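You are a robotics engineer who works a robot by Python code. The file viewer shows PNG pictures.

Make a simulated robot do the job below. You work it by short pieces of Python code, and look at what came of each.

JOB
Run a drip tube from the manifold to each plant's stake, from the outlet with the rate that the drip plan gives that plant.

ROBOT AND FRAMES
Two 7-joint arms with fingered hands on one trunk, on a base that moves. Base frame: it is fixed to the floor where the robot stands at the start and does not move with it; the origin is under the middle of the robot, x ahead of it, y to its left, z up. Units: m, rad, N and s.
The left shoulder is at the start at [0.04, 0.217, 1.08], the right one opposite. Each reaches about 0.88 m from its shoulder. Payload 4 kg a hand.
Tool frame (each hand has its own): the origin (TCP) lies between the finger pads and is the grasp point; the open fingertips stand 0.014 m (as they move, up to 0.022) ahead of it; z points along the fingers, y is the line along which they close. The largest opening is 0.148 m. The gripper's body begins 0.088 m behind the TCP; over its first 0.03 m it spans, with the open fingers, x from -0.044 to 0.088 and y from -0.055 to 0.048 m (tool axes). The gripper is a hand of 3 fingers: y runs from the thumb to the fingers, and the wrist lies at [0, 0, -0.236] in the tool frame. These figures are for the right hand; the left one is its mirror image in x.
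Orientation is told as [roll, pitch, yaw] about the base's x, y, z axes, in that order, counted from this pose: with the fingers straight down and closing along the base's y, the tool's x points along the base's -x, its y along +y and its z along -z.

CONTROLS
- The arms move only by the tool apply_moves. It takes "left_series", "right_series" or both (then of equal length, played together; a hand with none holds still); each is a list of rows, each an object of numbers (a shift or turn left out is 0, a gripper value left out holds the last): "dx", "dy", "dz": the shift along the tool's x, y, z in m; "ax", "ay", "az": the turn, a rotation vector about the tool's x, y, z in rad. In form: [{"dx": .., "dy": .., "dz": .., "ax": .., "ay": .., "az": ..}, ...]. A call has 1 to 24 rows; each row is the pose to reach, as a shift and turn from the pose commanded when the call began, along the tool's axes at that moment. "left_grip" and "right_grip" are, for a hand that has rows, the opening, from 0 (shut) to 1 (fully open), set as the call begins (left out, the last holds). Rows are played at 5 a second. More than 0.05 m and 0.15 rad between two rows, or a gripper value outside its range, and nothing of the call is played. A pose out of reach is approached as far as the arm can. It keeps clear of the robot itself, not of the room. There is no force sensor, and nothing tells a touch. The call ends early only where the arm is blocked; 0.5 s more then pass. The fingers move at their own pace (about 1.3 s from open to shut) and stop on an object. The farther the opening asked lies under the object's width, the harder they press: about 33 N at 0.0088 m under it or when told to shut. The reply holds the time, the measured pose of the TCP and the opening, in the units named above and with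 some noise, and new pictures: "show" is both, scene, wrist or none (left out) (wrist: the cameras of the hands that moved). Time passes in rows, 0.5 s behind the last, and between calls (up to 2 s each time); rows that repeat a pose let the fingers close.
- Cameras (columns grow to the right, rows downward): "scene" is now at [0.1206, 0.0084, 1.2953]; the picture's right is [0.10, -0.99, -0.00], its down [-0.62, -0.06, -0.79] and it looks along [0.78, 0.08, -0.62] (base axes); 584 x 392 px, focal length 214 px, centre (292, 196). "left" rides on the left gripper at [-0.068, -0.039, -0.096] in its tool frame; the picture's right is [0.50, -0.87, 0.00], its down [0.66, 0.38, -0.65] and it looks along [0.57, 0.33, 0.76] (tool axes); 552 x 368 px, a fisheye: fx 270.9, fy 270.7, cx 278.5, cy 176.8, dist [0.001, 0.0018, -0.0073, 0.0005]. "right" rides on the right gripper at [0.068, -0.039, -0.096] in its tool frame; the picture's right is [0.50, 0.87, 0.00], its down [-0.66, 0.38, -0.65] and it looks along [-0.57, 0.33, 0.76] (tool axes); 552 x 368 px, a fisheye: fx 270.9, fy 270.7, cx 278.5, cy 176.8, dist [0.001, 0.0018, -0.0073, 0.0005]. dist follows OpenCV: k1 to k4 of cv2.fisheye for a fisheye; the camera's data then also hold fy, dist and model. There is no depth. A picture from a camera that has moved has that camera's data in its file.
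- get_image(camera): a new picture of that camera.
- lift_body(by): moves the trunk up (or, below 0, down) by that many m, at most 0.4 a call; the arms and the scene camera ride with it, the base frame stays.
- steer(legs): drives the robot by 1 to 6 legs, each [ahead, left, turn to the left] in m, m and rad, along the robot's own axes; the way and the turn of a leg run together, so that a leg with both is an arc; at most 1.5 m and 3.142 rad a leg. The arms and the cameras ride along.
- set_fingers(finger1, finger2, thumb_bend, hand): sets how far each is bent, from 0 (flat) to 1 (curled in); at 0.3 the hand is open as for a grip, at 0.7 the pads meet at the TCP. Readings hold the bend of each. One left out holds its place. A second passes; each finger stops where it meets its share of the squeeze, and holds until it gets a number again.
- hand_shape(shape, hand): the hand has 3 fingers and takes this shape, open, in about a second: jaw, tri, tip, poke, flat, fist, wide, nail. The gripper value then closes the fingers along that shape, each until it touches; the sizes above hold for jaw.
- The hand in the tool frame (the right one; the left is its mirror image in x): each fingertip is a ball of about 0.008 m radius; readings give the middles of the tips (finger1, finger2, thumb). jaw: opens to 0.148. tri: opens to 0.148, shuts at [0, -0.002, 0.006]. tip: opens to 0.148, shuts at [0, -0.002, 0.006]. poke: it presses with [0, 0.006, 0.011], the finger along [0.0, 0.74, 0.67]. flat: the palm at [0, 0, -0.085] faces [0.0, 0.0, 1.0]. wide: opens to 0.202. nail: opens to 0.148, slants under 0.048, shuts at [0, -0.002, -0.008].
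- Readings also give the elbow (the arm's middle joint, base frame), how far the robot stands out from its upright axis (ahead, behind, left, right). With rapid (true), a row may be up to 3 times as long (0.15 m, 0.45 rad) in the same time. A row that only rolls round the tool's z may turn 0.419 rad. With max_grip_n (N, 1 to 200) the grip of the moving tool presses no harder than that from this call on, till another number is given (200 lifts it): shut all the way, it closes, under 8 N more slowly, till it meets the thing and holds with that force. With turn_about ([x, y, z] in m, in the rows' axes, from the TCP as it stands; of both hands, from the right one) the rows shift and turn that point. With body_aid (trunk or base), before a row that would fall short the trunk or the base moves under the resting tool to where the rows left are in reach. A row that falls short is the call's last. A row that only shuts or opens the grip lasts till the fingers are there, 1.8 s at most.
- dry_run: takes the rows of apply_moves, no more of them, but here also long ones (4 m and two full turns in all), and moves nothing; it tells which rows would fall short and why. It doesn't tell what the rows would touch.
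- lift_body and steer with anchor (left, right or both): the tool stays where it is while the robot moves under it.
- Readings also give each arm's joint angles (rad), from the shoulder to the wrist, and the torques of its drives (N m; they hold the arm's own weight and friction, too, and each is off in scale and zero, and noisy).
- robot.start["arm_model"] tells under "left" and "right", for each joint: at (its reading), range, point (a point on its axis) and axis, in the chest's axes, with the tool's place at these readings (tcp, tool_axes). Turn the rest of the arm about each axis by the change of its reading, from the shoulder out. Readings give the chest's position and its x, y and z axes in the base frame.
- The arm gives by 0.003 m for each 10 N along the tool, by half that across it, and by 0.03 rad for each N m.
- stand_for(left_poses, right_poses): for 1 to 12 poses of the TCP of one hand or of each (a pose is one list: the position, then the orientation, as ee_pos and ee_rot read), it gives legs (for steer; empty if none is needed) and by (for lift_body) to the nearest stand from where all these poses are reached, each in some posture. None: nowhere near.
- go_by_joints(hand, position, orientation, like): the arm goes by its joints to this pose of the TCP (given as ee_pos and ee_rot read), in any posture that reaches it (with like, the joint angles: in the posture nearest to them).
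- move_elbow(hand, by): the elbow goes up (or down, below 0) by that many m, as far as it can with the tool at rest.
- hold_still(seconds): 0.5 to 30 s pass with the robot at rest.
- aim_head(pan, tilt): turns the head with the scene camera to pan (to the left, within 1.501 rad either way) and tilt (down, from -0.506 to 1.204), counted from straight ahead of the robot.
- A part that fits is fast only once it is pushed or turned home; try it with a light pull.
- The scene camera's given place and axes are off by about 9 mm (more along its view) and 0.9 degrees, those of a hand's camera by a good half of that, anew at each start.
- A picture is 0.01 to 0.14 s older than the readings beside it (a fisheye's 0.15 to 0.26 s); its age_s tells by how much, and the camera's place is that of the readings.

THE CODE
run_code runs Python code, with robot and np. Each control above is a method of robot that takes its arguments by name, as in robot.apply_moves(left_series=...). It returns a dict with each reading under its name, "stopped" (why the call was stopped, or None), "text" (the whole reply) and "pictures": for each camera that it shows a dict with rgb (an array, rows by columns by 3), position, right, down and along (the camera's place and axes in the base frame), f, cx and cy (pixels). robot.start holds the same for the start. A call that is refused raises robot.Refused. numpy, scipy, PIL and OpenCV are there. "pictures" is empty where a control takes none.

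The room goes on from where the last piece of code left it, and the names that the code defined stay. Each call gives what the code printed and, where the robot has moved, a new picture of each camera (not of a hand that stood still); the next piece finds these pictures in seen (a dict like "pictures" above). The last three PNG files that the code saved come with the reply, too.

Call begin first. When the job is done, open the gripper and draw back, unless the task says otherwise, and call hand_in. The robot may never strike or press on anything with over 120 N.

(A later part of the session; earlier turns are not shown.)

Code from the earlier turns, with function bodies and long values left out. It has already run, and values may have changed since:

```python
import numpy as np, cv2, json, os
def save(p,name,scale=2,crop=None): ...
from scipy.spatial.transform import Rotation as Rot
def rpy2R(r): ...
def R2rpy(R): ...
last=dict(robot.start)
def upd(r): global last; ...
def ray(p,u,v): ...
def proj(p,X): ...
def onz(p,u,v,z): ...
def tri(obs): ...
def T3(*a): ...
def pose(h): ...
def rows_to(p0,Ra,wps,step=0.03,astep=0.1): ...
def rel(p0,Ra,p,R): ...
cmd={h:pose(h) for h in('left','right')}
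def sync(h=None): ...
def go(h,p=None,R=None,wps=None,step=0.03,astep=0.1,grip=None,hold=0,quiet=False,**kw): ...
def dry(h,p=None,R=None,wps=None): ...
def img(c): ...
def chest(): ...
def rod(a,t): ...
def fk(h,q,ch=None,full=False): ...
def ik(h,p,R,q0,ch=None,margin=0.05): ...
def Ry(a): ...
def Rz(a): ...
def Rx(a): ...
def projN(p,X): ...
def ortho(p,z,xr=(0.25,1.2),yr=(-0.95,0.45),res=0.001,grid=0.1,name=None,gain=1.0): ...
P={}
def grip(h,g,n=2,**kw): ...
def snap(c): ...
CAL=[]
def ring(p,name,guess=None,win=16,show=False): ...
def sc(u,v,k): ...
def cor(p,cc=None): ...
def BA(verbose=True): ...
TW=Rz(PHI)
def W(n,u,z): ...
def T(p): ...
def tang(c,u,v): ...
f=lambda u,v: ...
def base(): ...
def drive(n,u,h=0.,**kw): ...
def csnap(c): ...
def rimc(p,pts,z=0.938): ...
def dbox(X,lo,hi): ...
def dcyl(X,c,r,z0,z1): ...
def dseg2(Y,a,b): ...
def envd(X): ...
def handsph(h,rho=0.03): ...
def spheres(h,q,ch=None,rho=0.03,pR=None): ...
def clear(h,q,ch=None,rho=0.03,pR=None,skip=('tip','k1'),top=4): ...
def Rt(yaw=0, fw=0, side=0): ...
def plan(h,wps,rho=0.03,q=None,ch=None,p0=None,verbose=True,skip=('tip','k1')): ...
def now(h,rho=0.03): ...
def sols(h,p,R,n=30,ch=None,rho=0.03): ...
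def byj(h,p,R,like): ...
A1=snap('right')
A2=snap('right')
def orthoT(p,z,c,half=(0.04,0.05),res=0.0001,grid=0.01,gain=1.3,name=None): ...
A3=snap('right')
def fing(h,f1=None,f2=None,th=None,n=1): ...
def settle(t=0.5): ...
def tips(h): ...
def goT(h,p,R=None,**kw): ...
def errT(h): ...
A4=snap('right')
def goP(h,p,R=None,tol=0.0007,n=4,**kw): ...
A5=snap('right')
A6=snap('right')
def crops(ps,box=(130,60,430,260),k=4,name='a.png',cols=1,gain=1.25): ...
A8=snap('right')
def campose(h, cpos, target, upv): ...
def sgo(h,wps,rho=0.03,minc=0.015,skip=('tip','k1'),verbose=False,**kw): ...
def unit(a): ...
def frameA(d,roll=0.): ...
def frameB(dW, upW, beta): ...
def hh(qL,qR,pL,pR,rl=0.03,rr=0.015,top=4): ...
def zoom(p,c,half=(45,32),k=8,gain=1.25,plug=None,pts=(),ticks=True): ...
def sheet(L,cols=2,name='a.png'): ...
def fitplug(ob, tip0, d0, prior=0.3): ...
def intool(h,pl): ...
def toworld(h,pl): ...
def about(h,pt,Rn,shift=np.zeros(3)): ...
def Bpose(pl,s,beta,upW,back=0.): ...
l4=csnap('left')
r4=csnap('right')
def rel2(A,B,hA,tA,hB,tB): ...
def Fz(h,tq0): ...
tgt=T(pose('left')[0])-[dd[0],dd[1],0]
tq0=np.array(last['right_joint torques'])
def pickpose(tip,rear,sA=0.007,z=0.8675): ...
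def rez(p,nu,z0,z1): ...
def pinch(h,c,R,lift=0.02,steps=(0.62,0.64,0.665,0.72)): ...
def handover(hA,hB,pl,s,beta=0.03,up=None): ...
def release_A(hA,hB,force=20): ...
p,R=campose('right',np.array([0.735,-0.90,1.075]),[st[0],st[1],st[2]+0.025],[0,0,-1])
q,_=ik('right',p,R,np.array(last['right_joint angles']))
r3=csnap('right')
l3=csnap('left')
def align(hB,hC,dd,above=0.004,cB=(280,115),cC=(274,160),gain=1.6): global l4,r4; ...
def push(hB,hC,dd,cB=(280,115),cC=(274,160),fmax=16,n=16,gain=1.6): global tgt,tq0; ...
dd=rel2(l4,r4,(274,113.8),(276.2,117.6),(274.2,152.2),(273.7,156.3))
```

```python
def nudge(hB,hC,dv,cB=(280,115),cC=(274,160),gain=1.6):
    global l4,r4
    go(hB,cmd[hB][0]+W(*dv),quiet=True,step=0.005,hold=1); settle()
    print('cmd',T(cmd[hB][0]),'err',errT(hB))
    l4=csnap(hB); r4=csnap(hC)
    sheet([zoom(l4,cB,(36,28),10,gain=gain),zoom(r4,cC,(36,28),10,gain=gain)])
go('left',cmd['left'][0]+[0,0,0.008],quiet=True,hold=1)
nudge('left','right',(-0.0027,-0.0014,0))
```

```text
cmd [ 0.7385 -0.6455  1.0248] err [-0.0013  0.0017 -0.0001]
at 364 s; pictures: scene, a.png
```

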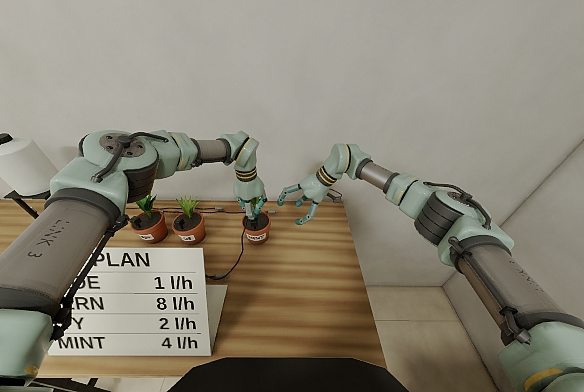

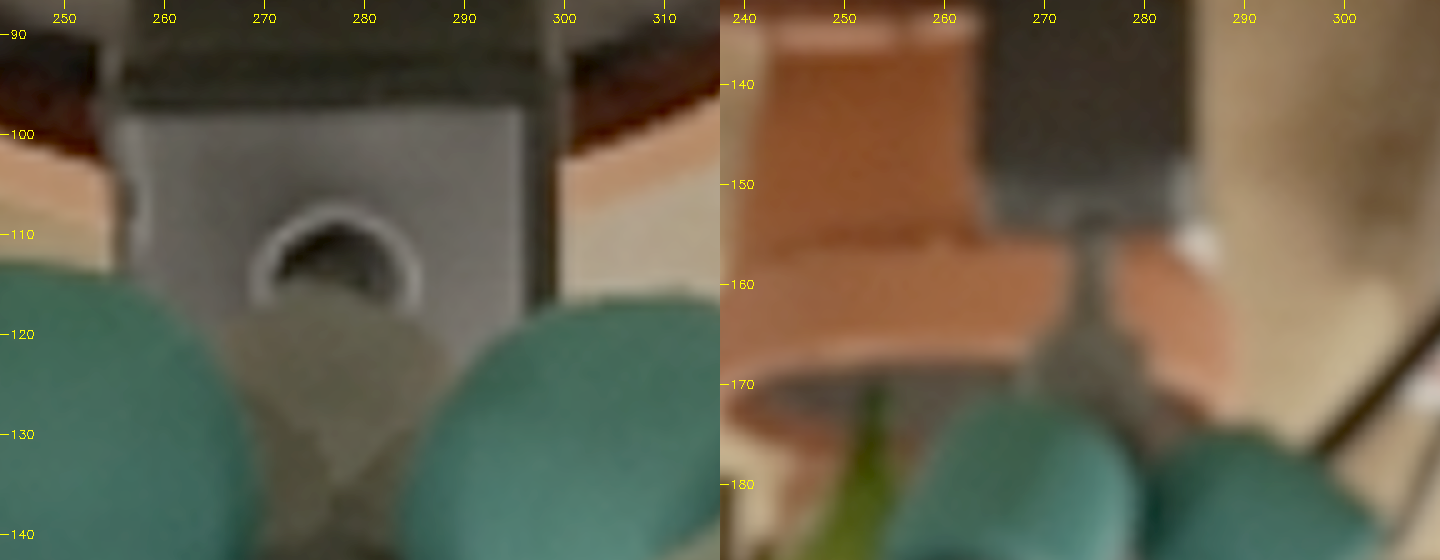

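```python
def push(hB,hC,dd,cB=(280,115),cC=(274,160),fmax=16,n=18,gain=1.6):
    global tq0,z0
    go(hB,cmd[hB][0]-W(dd[0],dd[1],0),quiet=True,hold=1); z0=cmd[hB][0][2]-dd[2]
    tq0=np.array(last[hB+'_joint torques']); ims=[]; ok=True
    shot=lambda:[zoom(csnap(hB),cB,(36,28),10,gain=gain),zoom(csnap(hC),cC,(36,28),10,gain=gain)]
    for i in range(n):
        go(hB,cmd[hB][0]-[0,0,0.002],quiet=True,hold=1); F=Fz(hB,tq0); dep=z0-pose(hB)[0][2]
        print('cmd %.1f depth %.1f'%((z0-cmd[hB][0][2])*1000,dep*1000),F.round(1),last[hB+'_gripper_width'])
        if i==3: ims+=shot()
        if F[2]>7 and dep<0.003: print('blocked at the mouth'); ok=False; break
        if F[2]>fmax or errT(hB)[2]>0.010: break
    sheet(ims+shot()); return ok
push('left','right',np.array([-0.0005,0.0004,0.003]))
```

```text
cmd -1.0 depth -0.8 [ 1.4 -1.1 -0.8] 0.0112
cmd 1.0 depth 2.3 [ 0.3 -0.2  1.7] 0.0113
cmd 3.0 depth 1.2 [ 2.1 -1.1  0.6] 0.0113
cmd 5.0 depth 5.5 [0.2 0.3 2.7] 0.0113
cmd 7.0 depth 4.6 [-0.4 -0.2  4.5] 0.0113
cmd 9.0 depth 5.1 [-1.   0.2  6.1] 0.0113
cmd 11.0 depth 8.2 [-0.6  0.3  5.6] 0.0113
cmd 13.0 depth 11.5 [-1.2  0.6  6.1] 0.0113
cmd 15.0 depth 11.7 [-1.   0.8  8.3] 0.0113
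cmd 17.0 depth 11.9 [-1.5  0.9 11.5] 0.0113
cmd 19.0 depth 11.3 [ 1.6 -0.8 11.3] 0.0112
cmd 21.0 depth 11.6 [ 1.7 -0.8 14.7] 0.0112
cmd 23.0 depth 12.7 [-1.4  1.  19.2] 0.0114
at 372 s; pictures: scene, left, a.png
```

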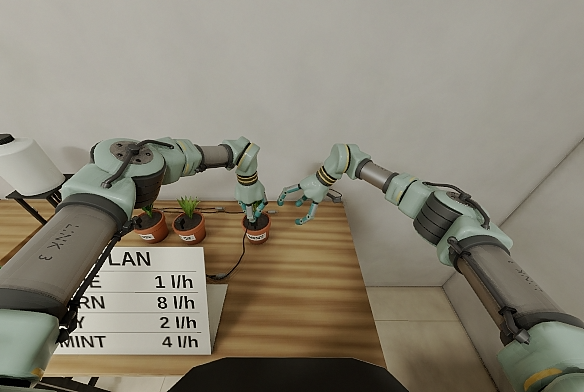

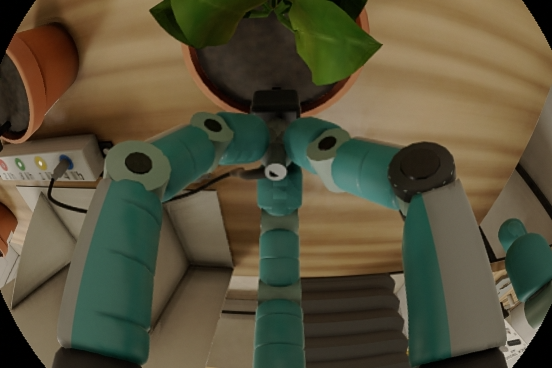

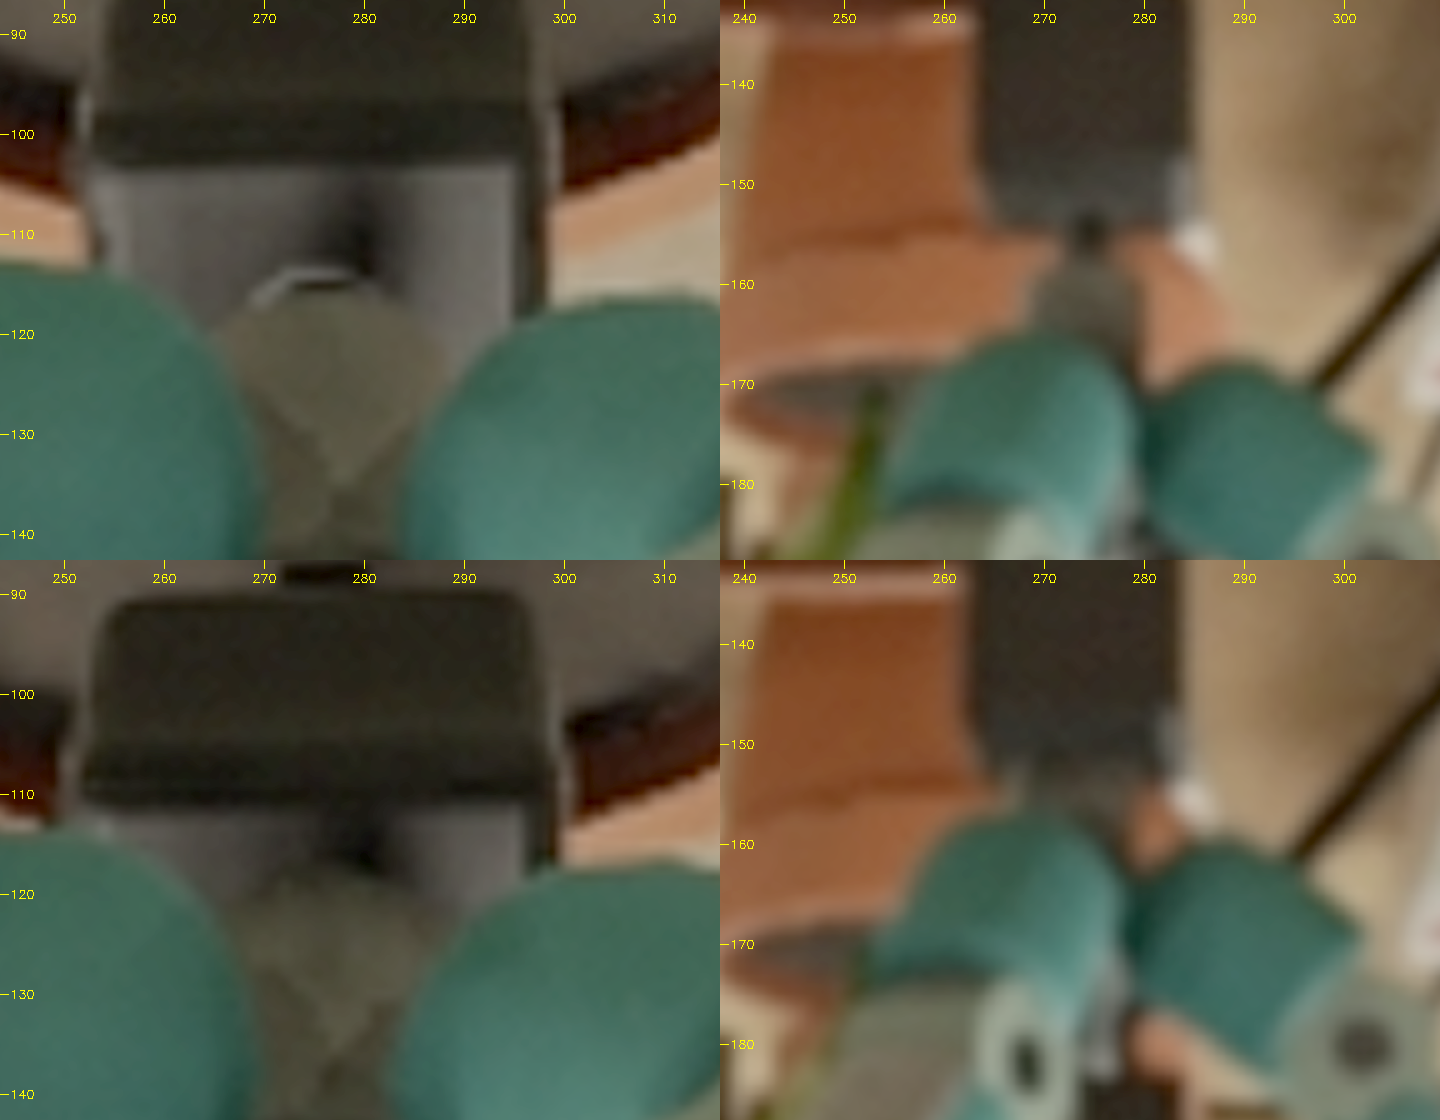

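```python
def finish(hB,hC,cB=(280,125),cC=(274,160),pull=0.002,gain=1.6,zs=None,g=0.25):
    zs=z0-0.012 if zs is None else zs; ims=[]
    for dz in (-0.003,0.0,pull,-0.005,-0.0005):
        c=cmd[hB][0].copy(); c[2]=zs+dz
        go(hB,c,quiet=True,hold=1); print(dz,'depth %.1f'%((z0-pose(hB)[0][2])*1000),Fz(hB,tq0).round(1))
        if dz==pull: ims+=[zoom(csnap(hB),cB,(36,28),10,gain=gain),zoom(csnap(hC),cC,(36,28),10,gain=gain)]
    go(hB,quiet=True,grip=g,hold=4); settle()
    ims+=[zoom(csnap(hB),cB,(36,28),10,gain=gain),zoom(csnap(hC),cC,(36,28),10,gain=gain)]
    sheet(ims)
finish('left','right')
p,R=cmd['left']
sgo('left',[(p+[0,0,0.05],R),(p+W(-0.03,0.03,0.16),R)],rho=0.028,step=0.015); settle()
r5=csnap('right'); save(r5,'b.png',3)
```

```text
-0.003 depth 11.6 [-0.7 -1.   7.3]
0.0 depth 11.3 [ 1.  -0.7  2.8]
0.002 depth 11.3 [ 2.5 -1.8 -1. ]
-0.005 depth 11.7 [ 0.5 -0.7  8.1]
-0.0005 depth 11.5 [ 1.8 -1.1  2.4]
left [ 0.7097 -0.6157  1.1704] err [0.0007 0.0002 0.0011] q [1.972, 0.337, -2.117, 1.196, -1.546, 1.618, -0.834] way (0.023, 'mint_plant', 'k2') now (0.154, 'sign', 'k2')
at 381 s; pictures: scene, left, a.png, b.png
```

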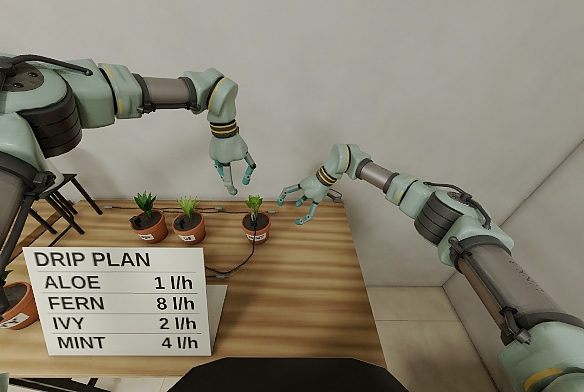

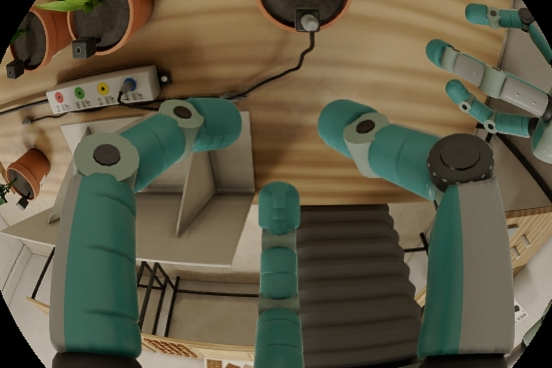

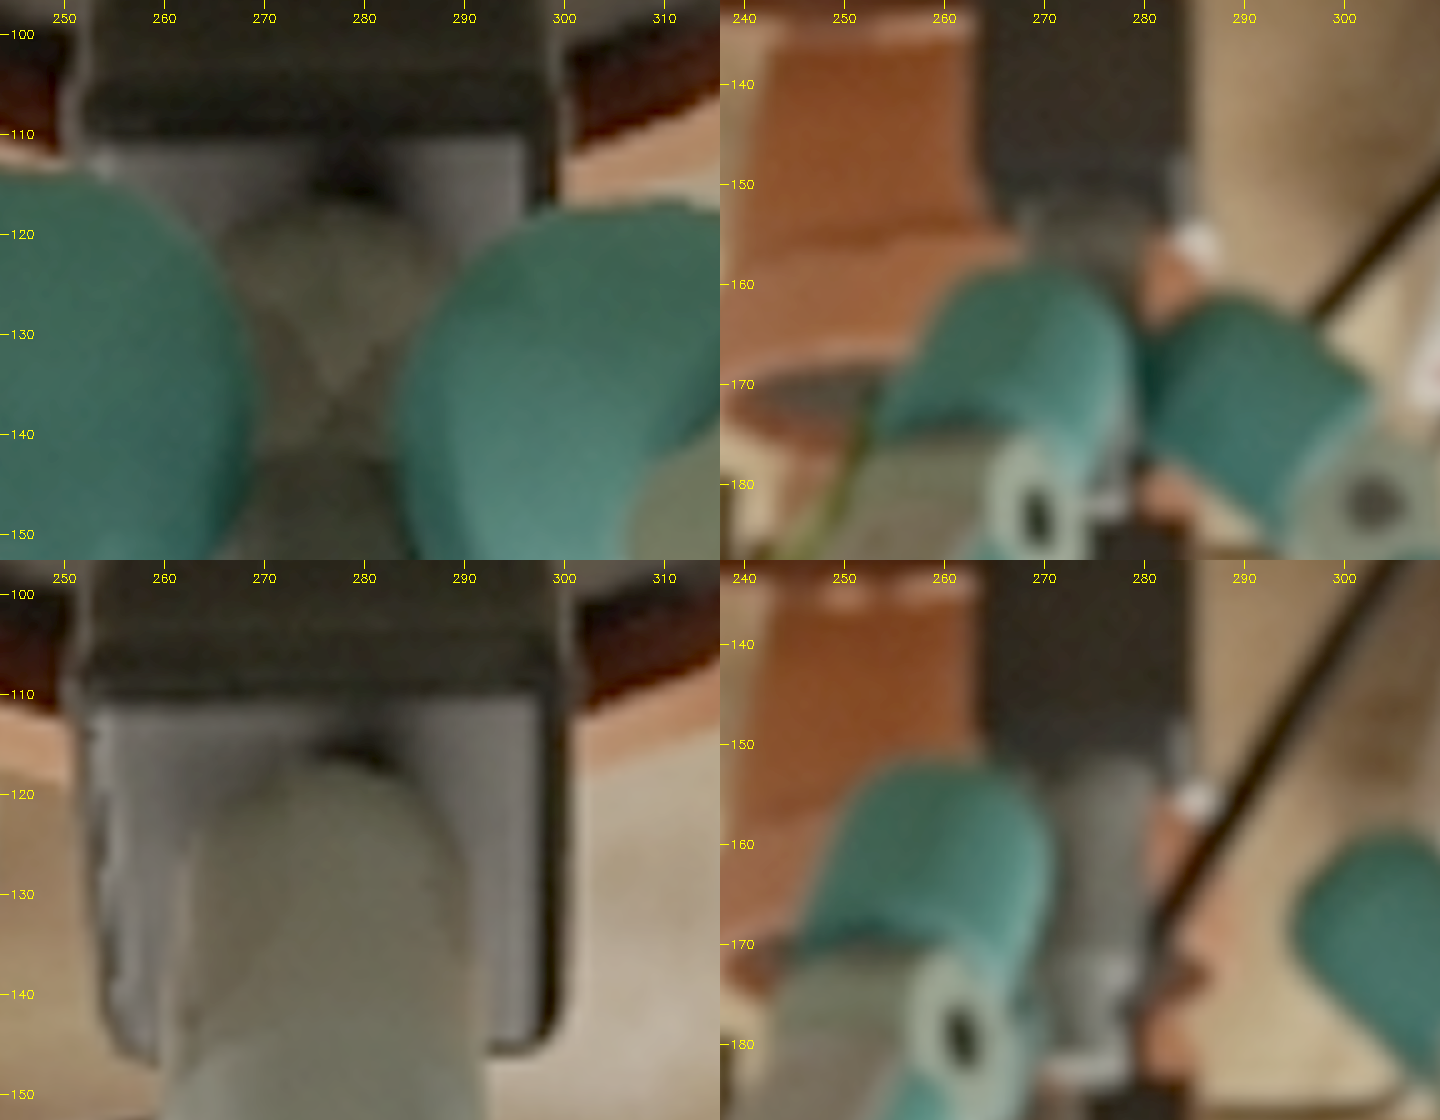

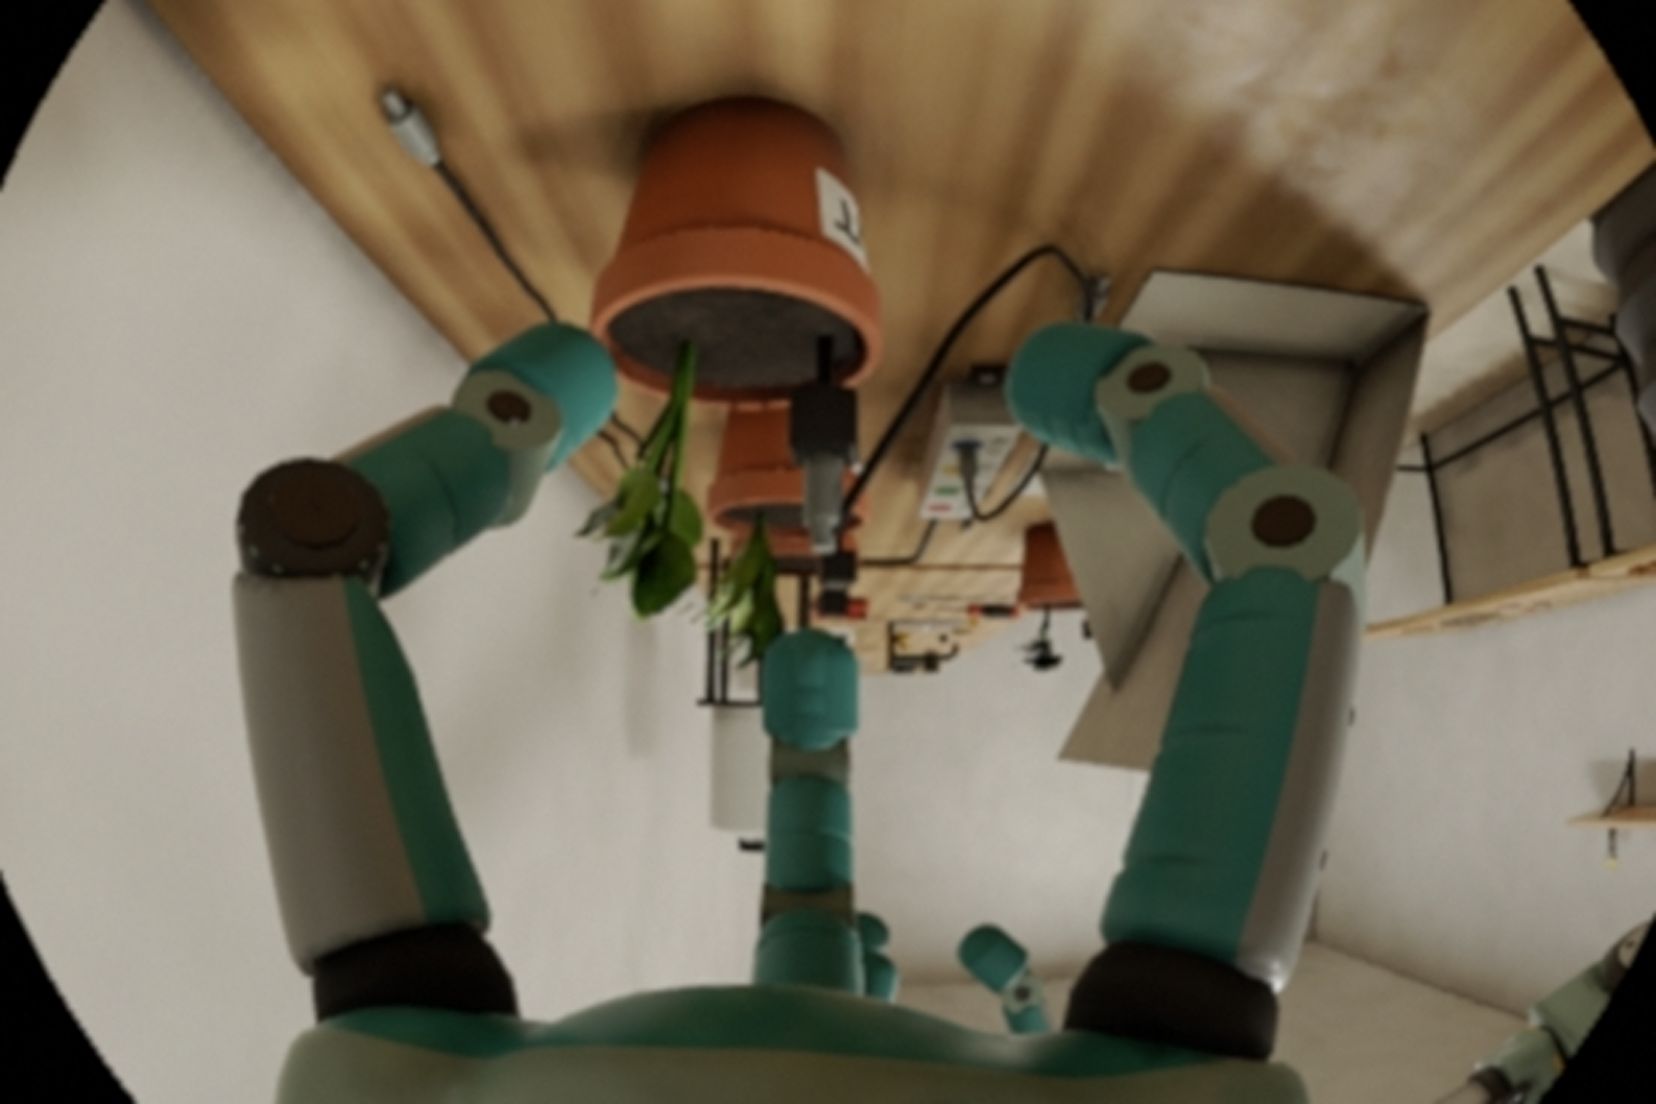

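```python
s=csnap('scene'); save(s,'a.png',5,(330,180,530,340))
print([T(onz(s,u,v,0)) for u,v in [(380,286),(440,287)]], [T(onz(s,u,v,0.853)) for u,v in [(300,202),(343,202)]])
def chest_at(n,u,h,z): return (W(n,u,z)+TW@Rz(h)@np.array([0.006,0,0]),TW@Rz(h))
for st in [(0.08,-0.70,0.9,1.23),(0.08,-0.72,1.1,1.23),(0.08,-0.72,1.1,1.33),(0.08,-0.75,1.3,1.28)]:
    ch=chest_at(*st)
    for fw in (0.1,0.2):
        p,R=W(0.909,-0.70,0.868),Rt(0,fw,0.08)
        q,e=ik('right',p,R,np.array([1.4,1.0,-1.7,0.8,-2.0,1.5,1.5]),ch)
        print(st,fw,round(e,4),q.round(2),T(fk('right',q,ch,True)[2][3]).round(2),clear('right',q,ch,0.03)[:3])
```

```text
[array([ 0.9866, -1.4399,  0.    ]), array([ 0.981 , -1.8841,  0.    ])] [array([ 0.971 , -0.8154,  0.853 ]), array([ 0.9733, -1.019 ,  0.853 ])]
(0.08, -0.7, 0.9, 1.23) 0.1 0.0 [ 1.28  1.02 -1.57  0.64 -1.84  1.4   1.67] [ 0.64 -0.82  1.17] [(0.021, 'mint_plant', 'palm'), (0.027, 'mint', 'k2'), (0.039, 'table', 'k2')]
(0.08, -0.7, 0.9, 1.23) 0.2 0.0 [ 1.27  1.12 -1.58  0.89 -1.91  1.26  1.91] [ 0.63 -0.86  1.18] [(0.012, 'mint_plant', 'palm'), (0.025, 'mint', 'k2'), (0.036, 'table', 'k2')]
(0.08, -0.72, 1.1, 1.23) 0.1 0.0 [ 1.22  1.33 -1.62  0.85 -1.72  1.29  1.8 ] [ 0.65 -0.84  1.19] [(0.021, 'mint_plant', 'palm'), (0.027, 'mint', 'k2'), (0.039, 'table', 'k2')]
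(0.08, -0.72, 1.1, 1.23) 0.2 0.0 [ 1.24  1.4  -1.67  1.04 -1.79  1.15  2.01] [ 0.65 -0.86  1.2 ] [(0.012, 'mint_plant', 'palm'), (0.025, 'mint', 'k2'), (0.036, 'table', 'k2')]
(0.08, -0.72, 1.1, 1.33) 0.1 0.0 [ 0.9   1.1  -1.42  0.46 -1.56  1.17  1.6 ] [ 0.64 -0.78  1.22] [(0.021, 'mint_plant', 'palm'), (0.027, 'mint', 'k2'), (0.039, 'table', 'k2')]
(0.08, -0.72, 1.1, 1.33) 0.2 0.0 [ 0.91  1.22 -1.53  0.76 -1.58  0.94  1.92] [ 0.64 -0.82  1.24] [(0.012, 'mint_plant', 'palm'), (0.025, 'mint', 'k2'), (0.036, 'table', 'k2')]
(0.08, -0.75, 1.3, 1.28) 0.1 0.0 [ 0.99  1.46 -1.76  0.81 -1.27  1.02  1.78] [ 0.66 -0.81  1.24] [(0.021, 'mint_plant', 'palm'), (0.027, 'mint', 'k2'), (0.039, 'table', 'k2')]
(0.08, -0.75, 1.3, 1.28) 0.2 0.0 [ 1.1   1.53 -1.88  1.   -1.4   0.84  2.03] [ 0.66 -0.83  1.25] [(0.012, 'mint_plant', 'palm'), (0.025, 'mint', 'k2'), (0.036, 'table', 'k2')]
at 381 s; pictures: a.png
```

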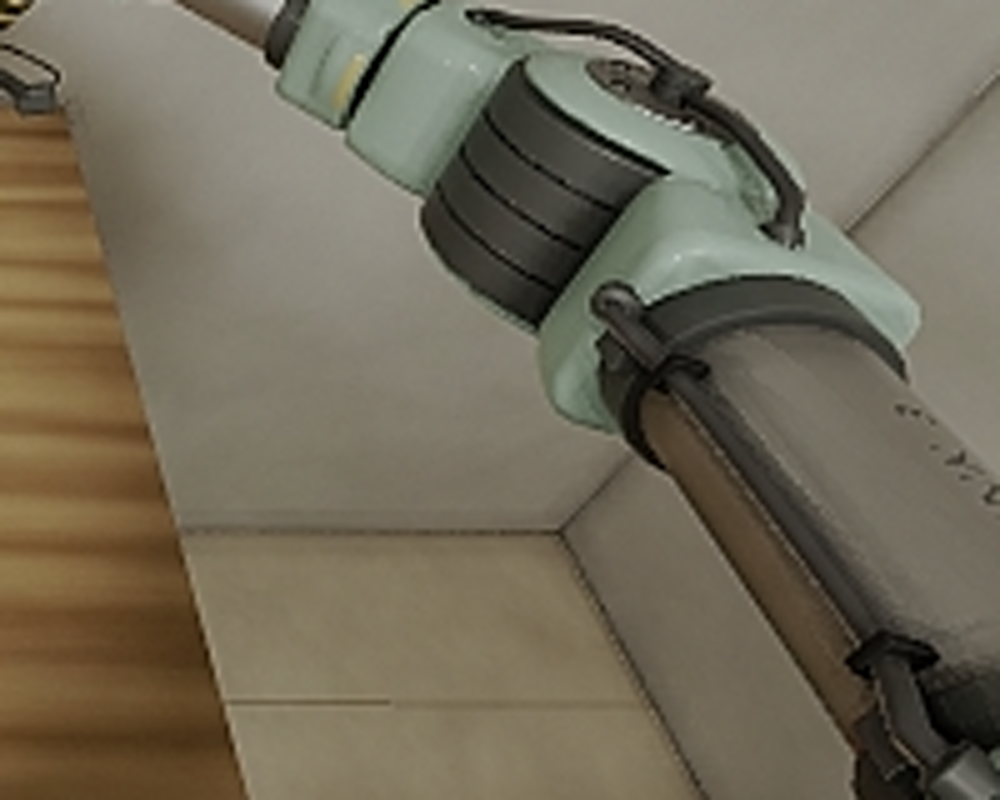

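```python
sgo('right',[(W(0.68,-0.88,1.15),Rt(1.0,0.1,0.3)),(W(0.50,-1.15,1.28),Rt(0.0,0.1,0.0))],rho=0.045,skip=())
sgo('left',[(W(0.56,-0.52,1.30),Rt(0.0,0.1,0.0))],rho=0.045,skip=())
drive(0.075,-0.72,0); drive(0.075,-0.72,1.1)
upd(robot.aim_head(pan=-1.0,tilt=0.7))
now('left'); now('right')
plan('right',[(W(0.80,-0.80,1.15),Rt(0.3,0.3,0.1)),(W(0.89,-0.74,1.0),Rt(0,0.15,0.08)),(W(0.905,-0.71,0.9),Rt(0,0.1,0.08))],skip=())
```

```text
right [ 0.5024 -1.1506  1.281 ] err [ 0.0024 -0.0006  0.001 ] q [2.135, 1.204, -1.628, 1.962, -2.143, 2.346, 1.494] way (0.103, 'mint_plant', 'tip') now (0.427, 'table', 'tip')
left [ 0.558  -0.5182  1.2969] err [-0.002   0.0018 -0.0031] q [2.45, 0.771, -2.154, 1.859, -1.587, 1.73, -1.206] way (0.116, 'sign', 'tip') now (0.163, 'sign', 'tip')
base [ 0.0745 -0.7169 -0.0061] [0.536, 0.276, 0.532, 0.615]
base [ 0.0793 -0.7229  1.1159] [0.537, 0.276, 0.531, 0.616]
left [ 0.0522 -0.2012  1.2957] [(0.471, 'sign', 'k2'), (0.478, 'strut', 'k2'), (0.514, 'ivy_stake', 'k2'), (0.515, 'ivy_plant', 'k2')]
right [ 0.5938 -0.5283  1.2814] [(0.186, 'sign', 'k2'), (0.26, 'strut', 'k2'), (0.277, 'wall', 'elbow'), (0.305, 'mint_plant', 'k2')]
[ 0.8  -0.8   1.15] ik 0.000 q [ 2.16  1.96 -1.73  1.82 -2.64  2.16  1.44] elb [ 0.56 -1.01  1.26] 
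   way [(0.137, 'mint_plant', 'tip'), (0.188, 'wall', 'k1'), (0.189, 'mint_stake', 'tip')] end [(0.144, 'mint_plant', 'tip'), (0.165, 'wall', 'k1')]
[ 0.89 -0.74  1.  ] ik 0.000 q [ 2.09  1.51 -2.52  1.14 -1.73  1.22  1.94] elb [ 0.63 -0.9   1.33] 
   way [(0.034, 'mint_plant', 'k2'), (0.061, 'wall', 'k2'), (0.076, 'mint', 'k1')] end [(0.034, 'mint_plant', 'k2'), (0.061, 'wall', 'k2')]
[ 0.905 -0.71   0.9  ] ik 0.000 q [ 1.34  1.2  -2.29  0.67 -1.01  0.99  1.65] elb [ 0.65 -0.8   1.27] 
   way [(0.022, 'mint_plant', 'k2'), (0.036, 'mint', 'k2'), (0.049, 'wall', 'k2')] end [(0.024, 'mint_plant', 'k3'), (0.028, 'mint', 'k2')]
at 395 s; pictures: scene, right, left
```

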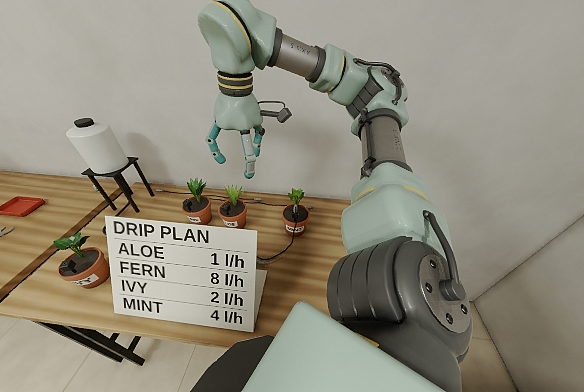

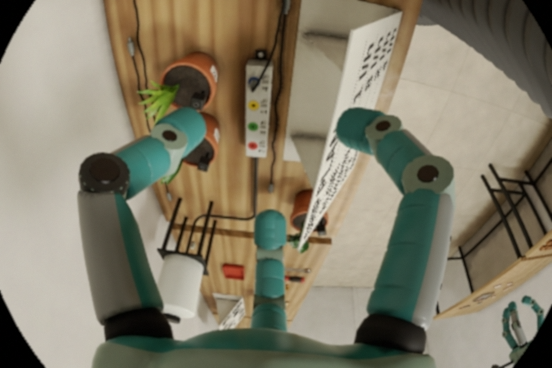

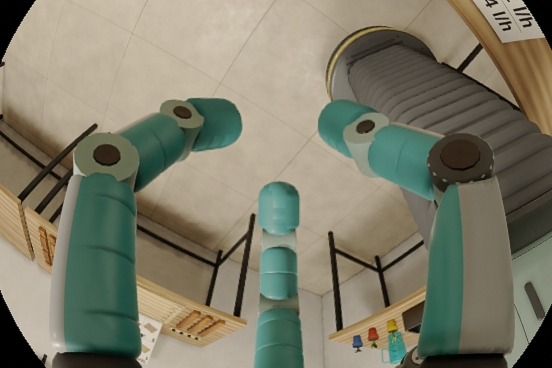

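```python
sgo('right',[(W(0.78,-0.78,1.24),Rt(0.5,0.3,0.1))],rho=0.045,skip=())
upd(robot.lift_body(by=-0.06)); settle(); sync()
go('right',quiet=True,max_grip_n=15); fing('right',0.6,0.6,0.46)
sgo('right',[(W(0.89,-0.75,1.0),Rt(0,0.15,0.08))],rho=0.03,skip=())
sgo('right',[(W(0.905,-0.715,0.9),Rt(0,0.1,0.08))],rho=0.03,skip=(),step=0.02); settle()
r6=csnap('right'); orthoT(r6,0.861,(0.908,-0.69),(0.04,0.05),name='a.png')
```

```text
right [ 0.7794 -0.7778  1.2398] err [-0.0006  0.0022 -0.0002] q [1.922, 1.852, -1.354, 1.866, -2.681, 2.436, 1.176] way (0.149, 'sign', 'tip') now (0.187, 'wall', 'k1')
[0.6, 0.59, 0.46] [[0.0239, 0.013, 0.0062], [-0.0238, 0.0139, 0.0063], [-0.0001, -0.0519, 0.0064]]
right [ 0.8902 -0.7489  0.9992] err [ 0.0002  0.0011 -0.0008] q [1.944, 1.611, -2.077, 1.208, -2.016, 1.51, 1.861] way (0.044, 'mint_plant', 'k2') now (0.042, 'mint_plant', 'k2')
right [ 0.905  -0.7141  0.9008] err [0.     0.0009 0.0008] q [1.543, 1.353, -2.176, 0.895, -1.431, 1.115, 1.822] way (0.027, 'mint_plant', 'k2') now (0.026, 'mint_plant', 'k3')
at 406 s; pictures: scene, right, left, a.png
```

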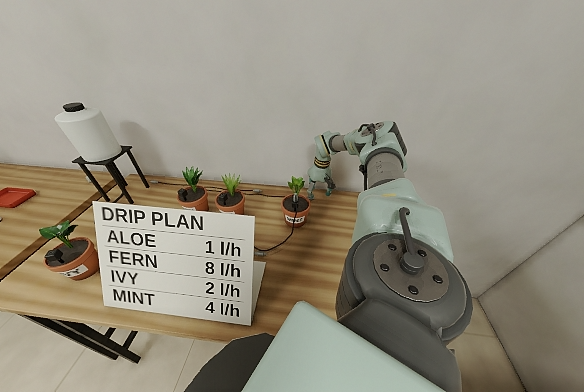

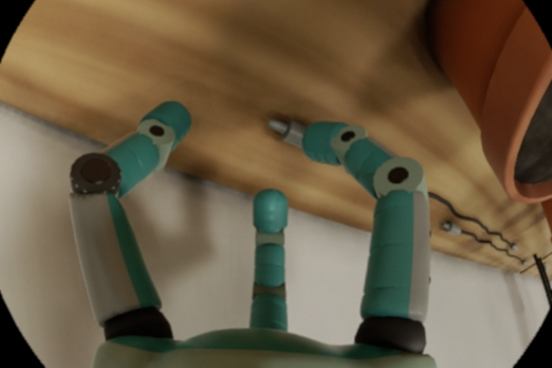

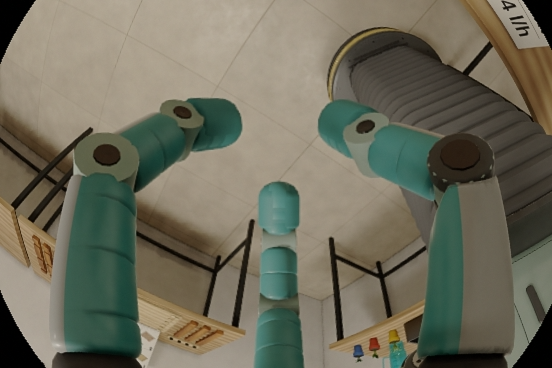

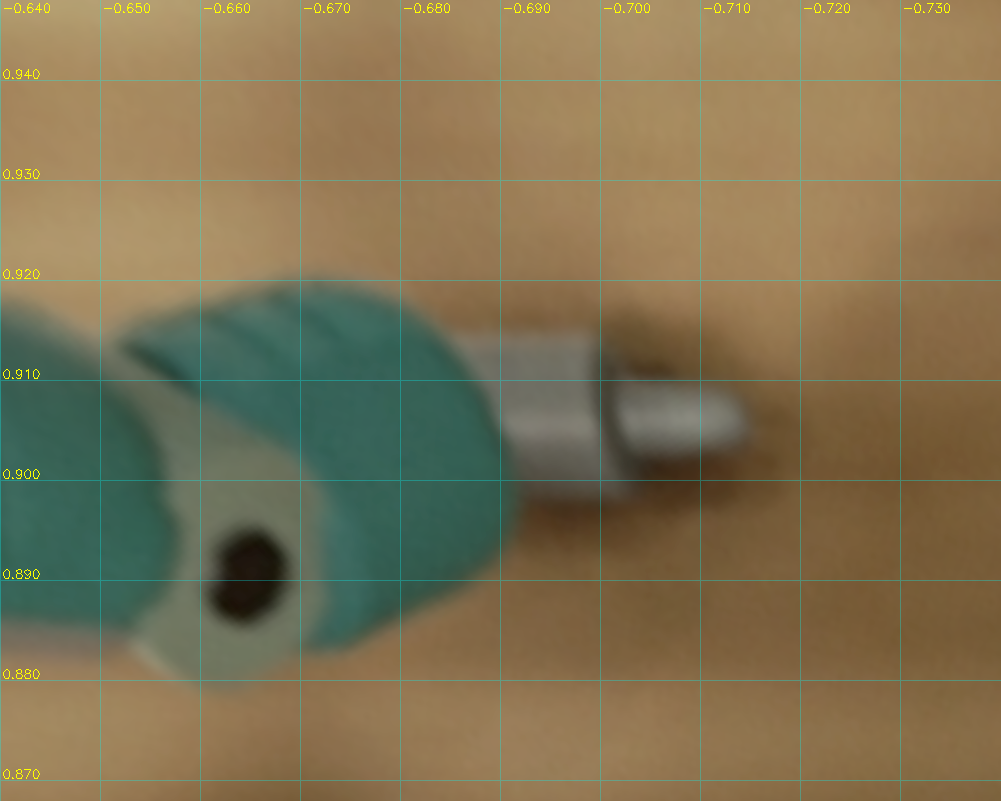

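```python
MOUNT={}
for h,L_ in [('left',CAL[2:]),('right',[CAL[0],CAL[1],A1,A2,A3,A4,A5,A6,A8])]:
    MOUNT[h]=(np.mean([c['tR'].T@(c['position']-c['tp']) for c in L_],0),Rot.from_matrix(np.mean([c['tR'].T@np.array([c['right'],c['down'],c['along']]).T for c in L_],0)).as_matrix()); print(MOUNT[h][0])
def ccam(p):
    # picture with the camera placed from the commanded pose (free of reading noise)
    h=p['cam']; q=dict(p); tp,tR=cmd[h]; q['position']=tp+tR@MOUNT[h][0]; q['right'],q['down'],q['along']=(tR@MOUNT[h][1]).T; return cor(q)
def pinch(h,c,R,lift=0.02,steps=(0.62,0.64,0.665,0.72)):
    go(h,W(c[0],c[1],c[2]+0.008),R,quiet=True,step=0.01); settle(); t0=np.array(last[h+'_joint torques'])
    go(h,W(*c),R,quiet=True,step=0.004); settle(); print(errT(h),Fz(h,t0).round(1),tips(h)[:,2])
    for b in steps: fing(h,b,b)
    settle(); a=csnap(h)
    go(h,cmd[h][0]+[0,0,lift],quiet=True,step=0.007); settle(); b=csnap(h); print(last[h+'_fingertips'])
    cc=(275,155) if h=='right' else (285,150)
    sheet([zoom(a,cc,(60,42),6),zoom(b,cc,(60,42),6)]); return b
rc=ccam(r6); fix=lambda nu:T(onz(rc,*proj(r6,W(*nu,0.861)),0.861))[:2]
print(fix((0.906,-0.7145)))
c,yaw=pickpose(fix((0.906,-0.7145)),fix((0.907,-0.6695)),sA=0.011,z=0.868); print(c,yaw)
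fing('right',th=0.15)
a=pinch('right',c,Rt(yaw,0.05,0.04))
```

```text
[-0.0686 -0.0382 -0.0951]
[ 0.0683 -0.0394 -0.0968]
[ 0.905  -0.7162]
(np.float64(0.9051907359033041), np.float64(-0.7038135818812985), 0.868) -0.01469030519772158
[0.6, 0.6, 0.37] [[0.0233, 0.0129, 0.0062], [-0.0227, 0.0134, 0.0058], [0.0004, -0.0777, 0.0046]]
[ 0.     -0.0001 -0.0015] [-0.3  1.1 -1.2] [0.8598 0.8624 0.8679]
[0.62, 0.62, 0.19] [[0.0205, 0.0113, 0.006], [-0.0195, 0.0113, 0.0058], [-0.0006, -0.1061, -0.0063]]
[0.64, 0.64, 0.18] [[0.0167, 0.0102, 0.0065], [-0.017, 0.0103, 0.0064], [-0.0004, -0.1044, -0.0058]]
[0.66, 0.66, 0.26] [[0.0137, 0.0082, 0.0064], [-0.0135, 0.0085, 0.0056], [-0.0004, -0.1044, -0.0058]]
[0.67, 0.67, 0.21] [[0.0125, 0.0048, 0.0075], [-0.0118, 0.0043, 0.0071], [-0.0004, -0.1044, -0.0058]]
[[0.0117, 0.0046, 0.0083], [-0.0106, 0.0055, 0.0085], [-0.0004, -0.1044, -0.0058]]
at 417 s; pictures: scene, right, a.png
```

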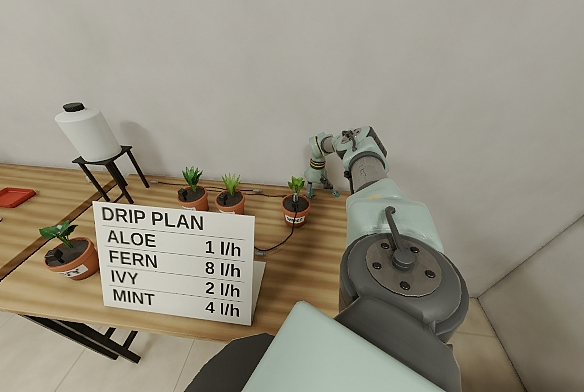

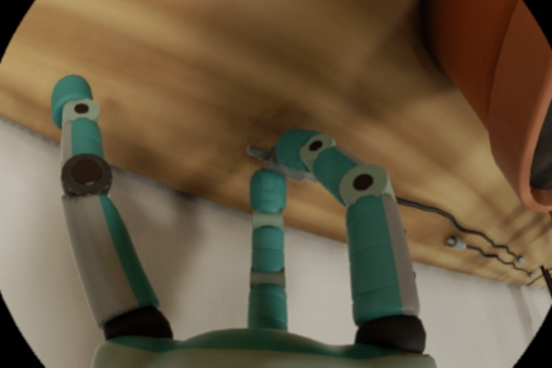

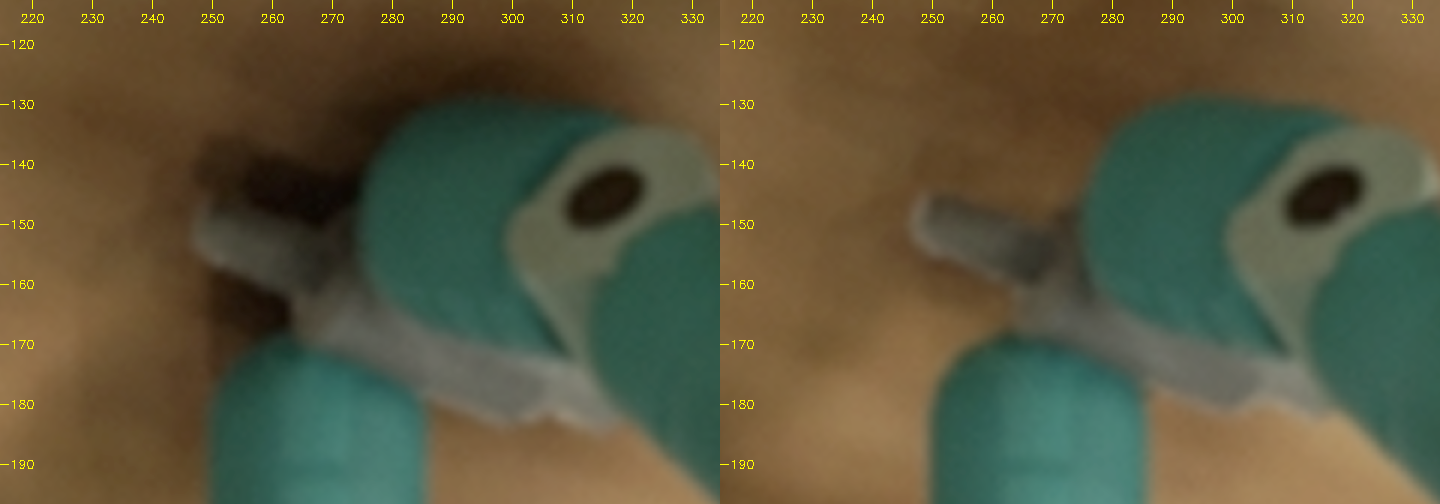

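```python
sgo('right',[(W(0.90,-0.74,0.95),Rt(0,0.1,0.05)),(W(0.88,-0.85,1.08),Rt(0,0.2,0.0))],rho=0.03,step=0.02); settle()
a1=csnap('right'); s1=csnap('scene')
upd(robot.lift_body(by=0.06)); settle(); sync()
plan('right',[(W(0.86,-0.93,1.22),Rt(0,0.25,0.0)),(W(0.72,-0.95,1.25),Rt(0,0.2,0.0))])
sheet([zoom(a1,(275,155),(60,42),6)],1); save(s1,'b.png',5,(180,100,420,300))
```

```text
right [ 0.8796 -0.8509  1.0792] err [-0.0004 -0.0009 -0.0008] q [1.874, 1.799, -1.627, 1.318, -2.464, 1.983, 1.531] way (0.026, 'mint_plant', 'k3') now (0.073, 'wall', 'k2')
[ 0.86 -0.93  1.22] ik 0.000 q [ 1.64  1.91 -1.19  1.33 -2.62  2.22  1.24] elb [ 0.56 -1.02  1.34] 
   way [(0.08, 'wall', 'k2'), (0.219, 'mint_plant', 'k2'), (0.281, 'mint_stake', 'k2')] end [(0.095, 'wall', 'k2'), (0.294, 'mint_plant', 'k2')]
[ 0.72 -0.95  1.25] ik 0.000 q [ 1.58  2.22 -1.07  1.83 -2.54  2.47  1.31] elb [ 0.48 -1.1   1.35] 
   way [(0.129, 'wall', 'k2'), (0.305, 'mint_plant', 'k2'), (0.352, 'sign', 'upper')] end [(0.233, 'wall', 'k2'), (0.347, 'mint_plant', 'k2')]
at 423 s; pictures: scene, right, left, a.png, b.png
```

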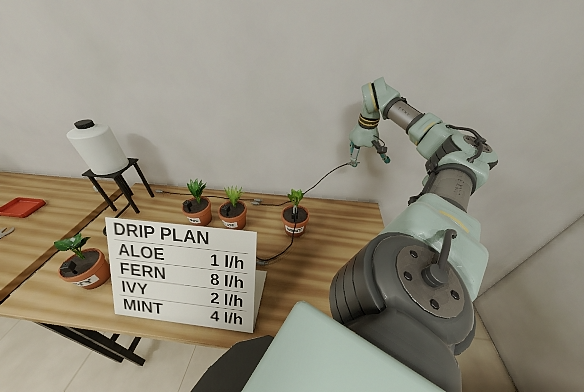

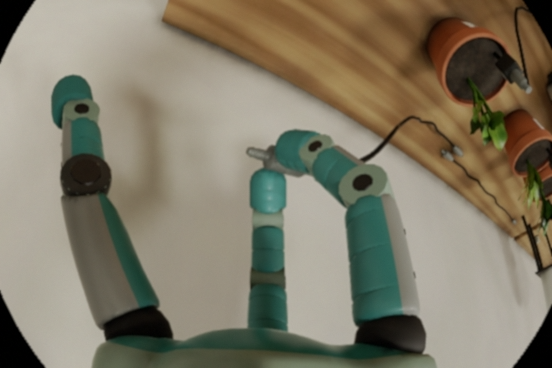

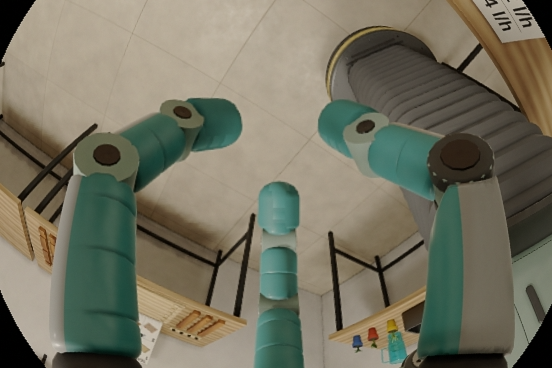

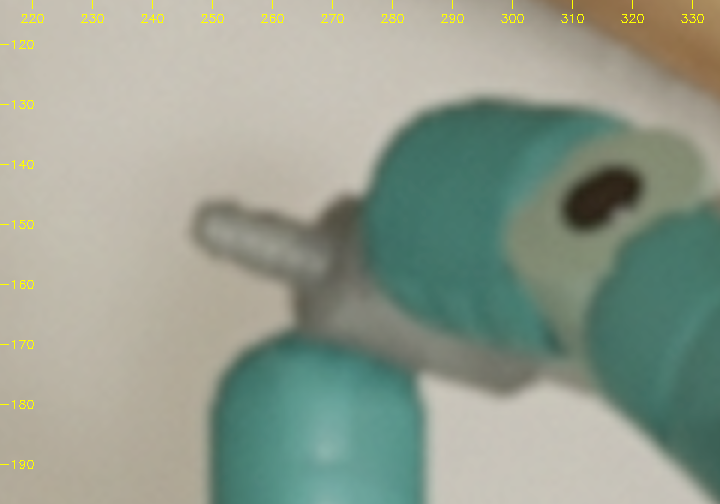

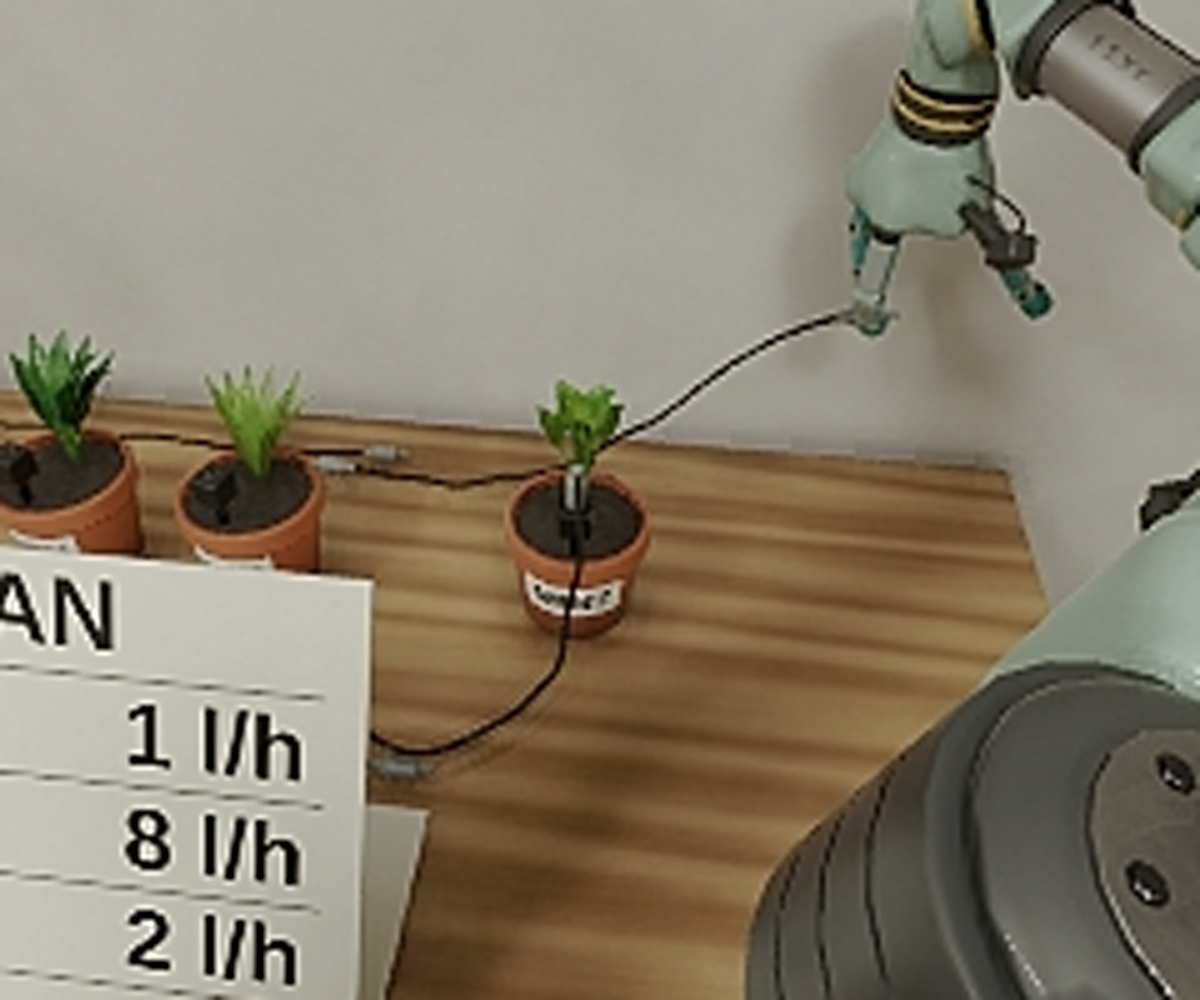

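```python
sgo('right',[(W(0.87,-0.97,1.27),Rt(0,0.3,0.0)),(W(0.74,-0.97,1.29),Rt(0,0.25,0.0)),(W(0.68,-0.90,1.28),Rt(0.1,0.2,0.1))],rho=0.03,step=0.02); settle()
s1=csnap('scene')
drive(0.079,-0.723,0.0,anchor='right'); upd(robot.aim_head(pan=0,tilt=0.7))
now('right'); now('left'); print(last['right_joint angles'],last['right_fingertips'])
s=csnap('scene'); a1=csnap('right'); sheet([zoom(a1,(275,155),(60,42),6)],1); save(s,'b.png',4,(180,60,460,330))
```

```text
right [ 0.6808 -0.9002  1.2833] err [ 0.0008 -0.0002  0.0033] q [1.485, 2.251, -0.932, 1.979, -2.265, 2.367, 1.485] way (0.075, 'wall', 'k2') now (0.275, 'wall', 'k2')
base [ 0.0804 -0.7248  0.7659] [0.537, 0.276, 0.531, 0.647]
right [ 0.6814 -0.9     1.2822] [(0.274, 'wall', 'k2'), (0.349, 'mint_plant', 'k2'), (0.372, 'sign', 'k2'), (0.394, 'mint_stake', 'k2')]
left [ 0.2298 -0.2248  1.2964] [(0.33, 'sign', 'k2'), (0.357, 'strut', 'k2'), (0.403, 'ivy_plant', 'k2'), (0.419, 'ivy_stake', 'k2')]
[1.232, 1.688, -0.648, 1.936, -2.407, 2.466, 1.564] [[0.0076, 0.0058, 0.0059], [-0.0063, 0.0042, 0.0067], [0.0001, -0.105, -0.0069]]
at 436 s; pictures: scene, right, left, a.png, b.png
```

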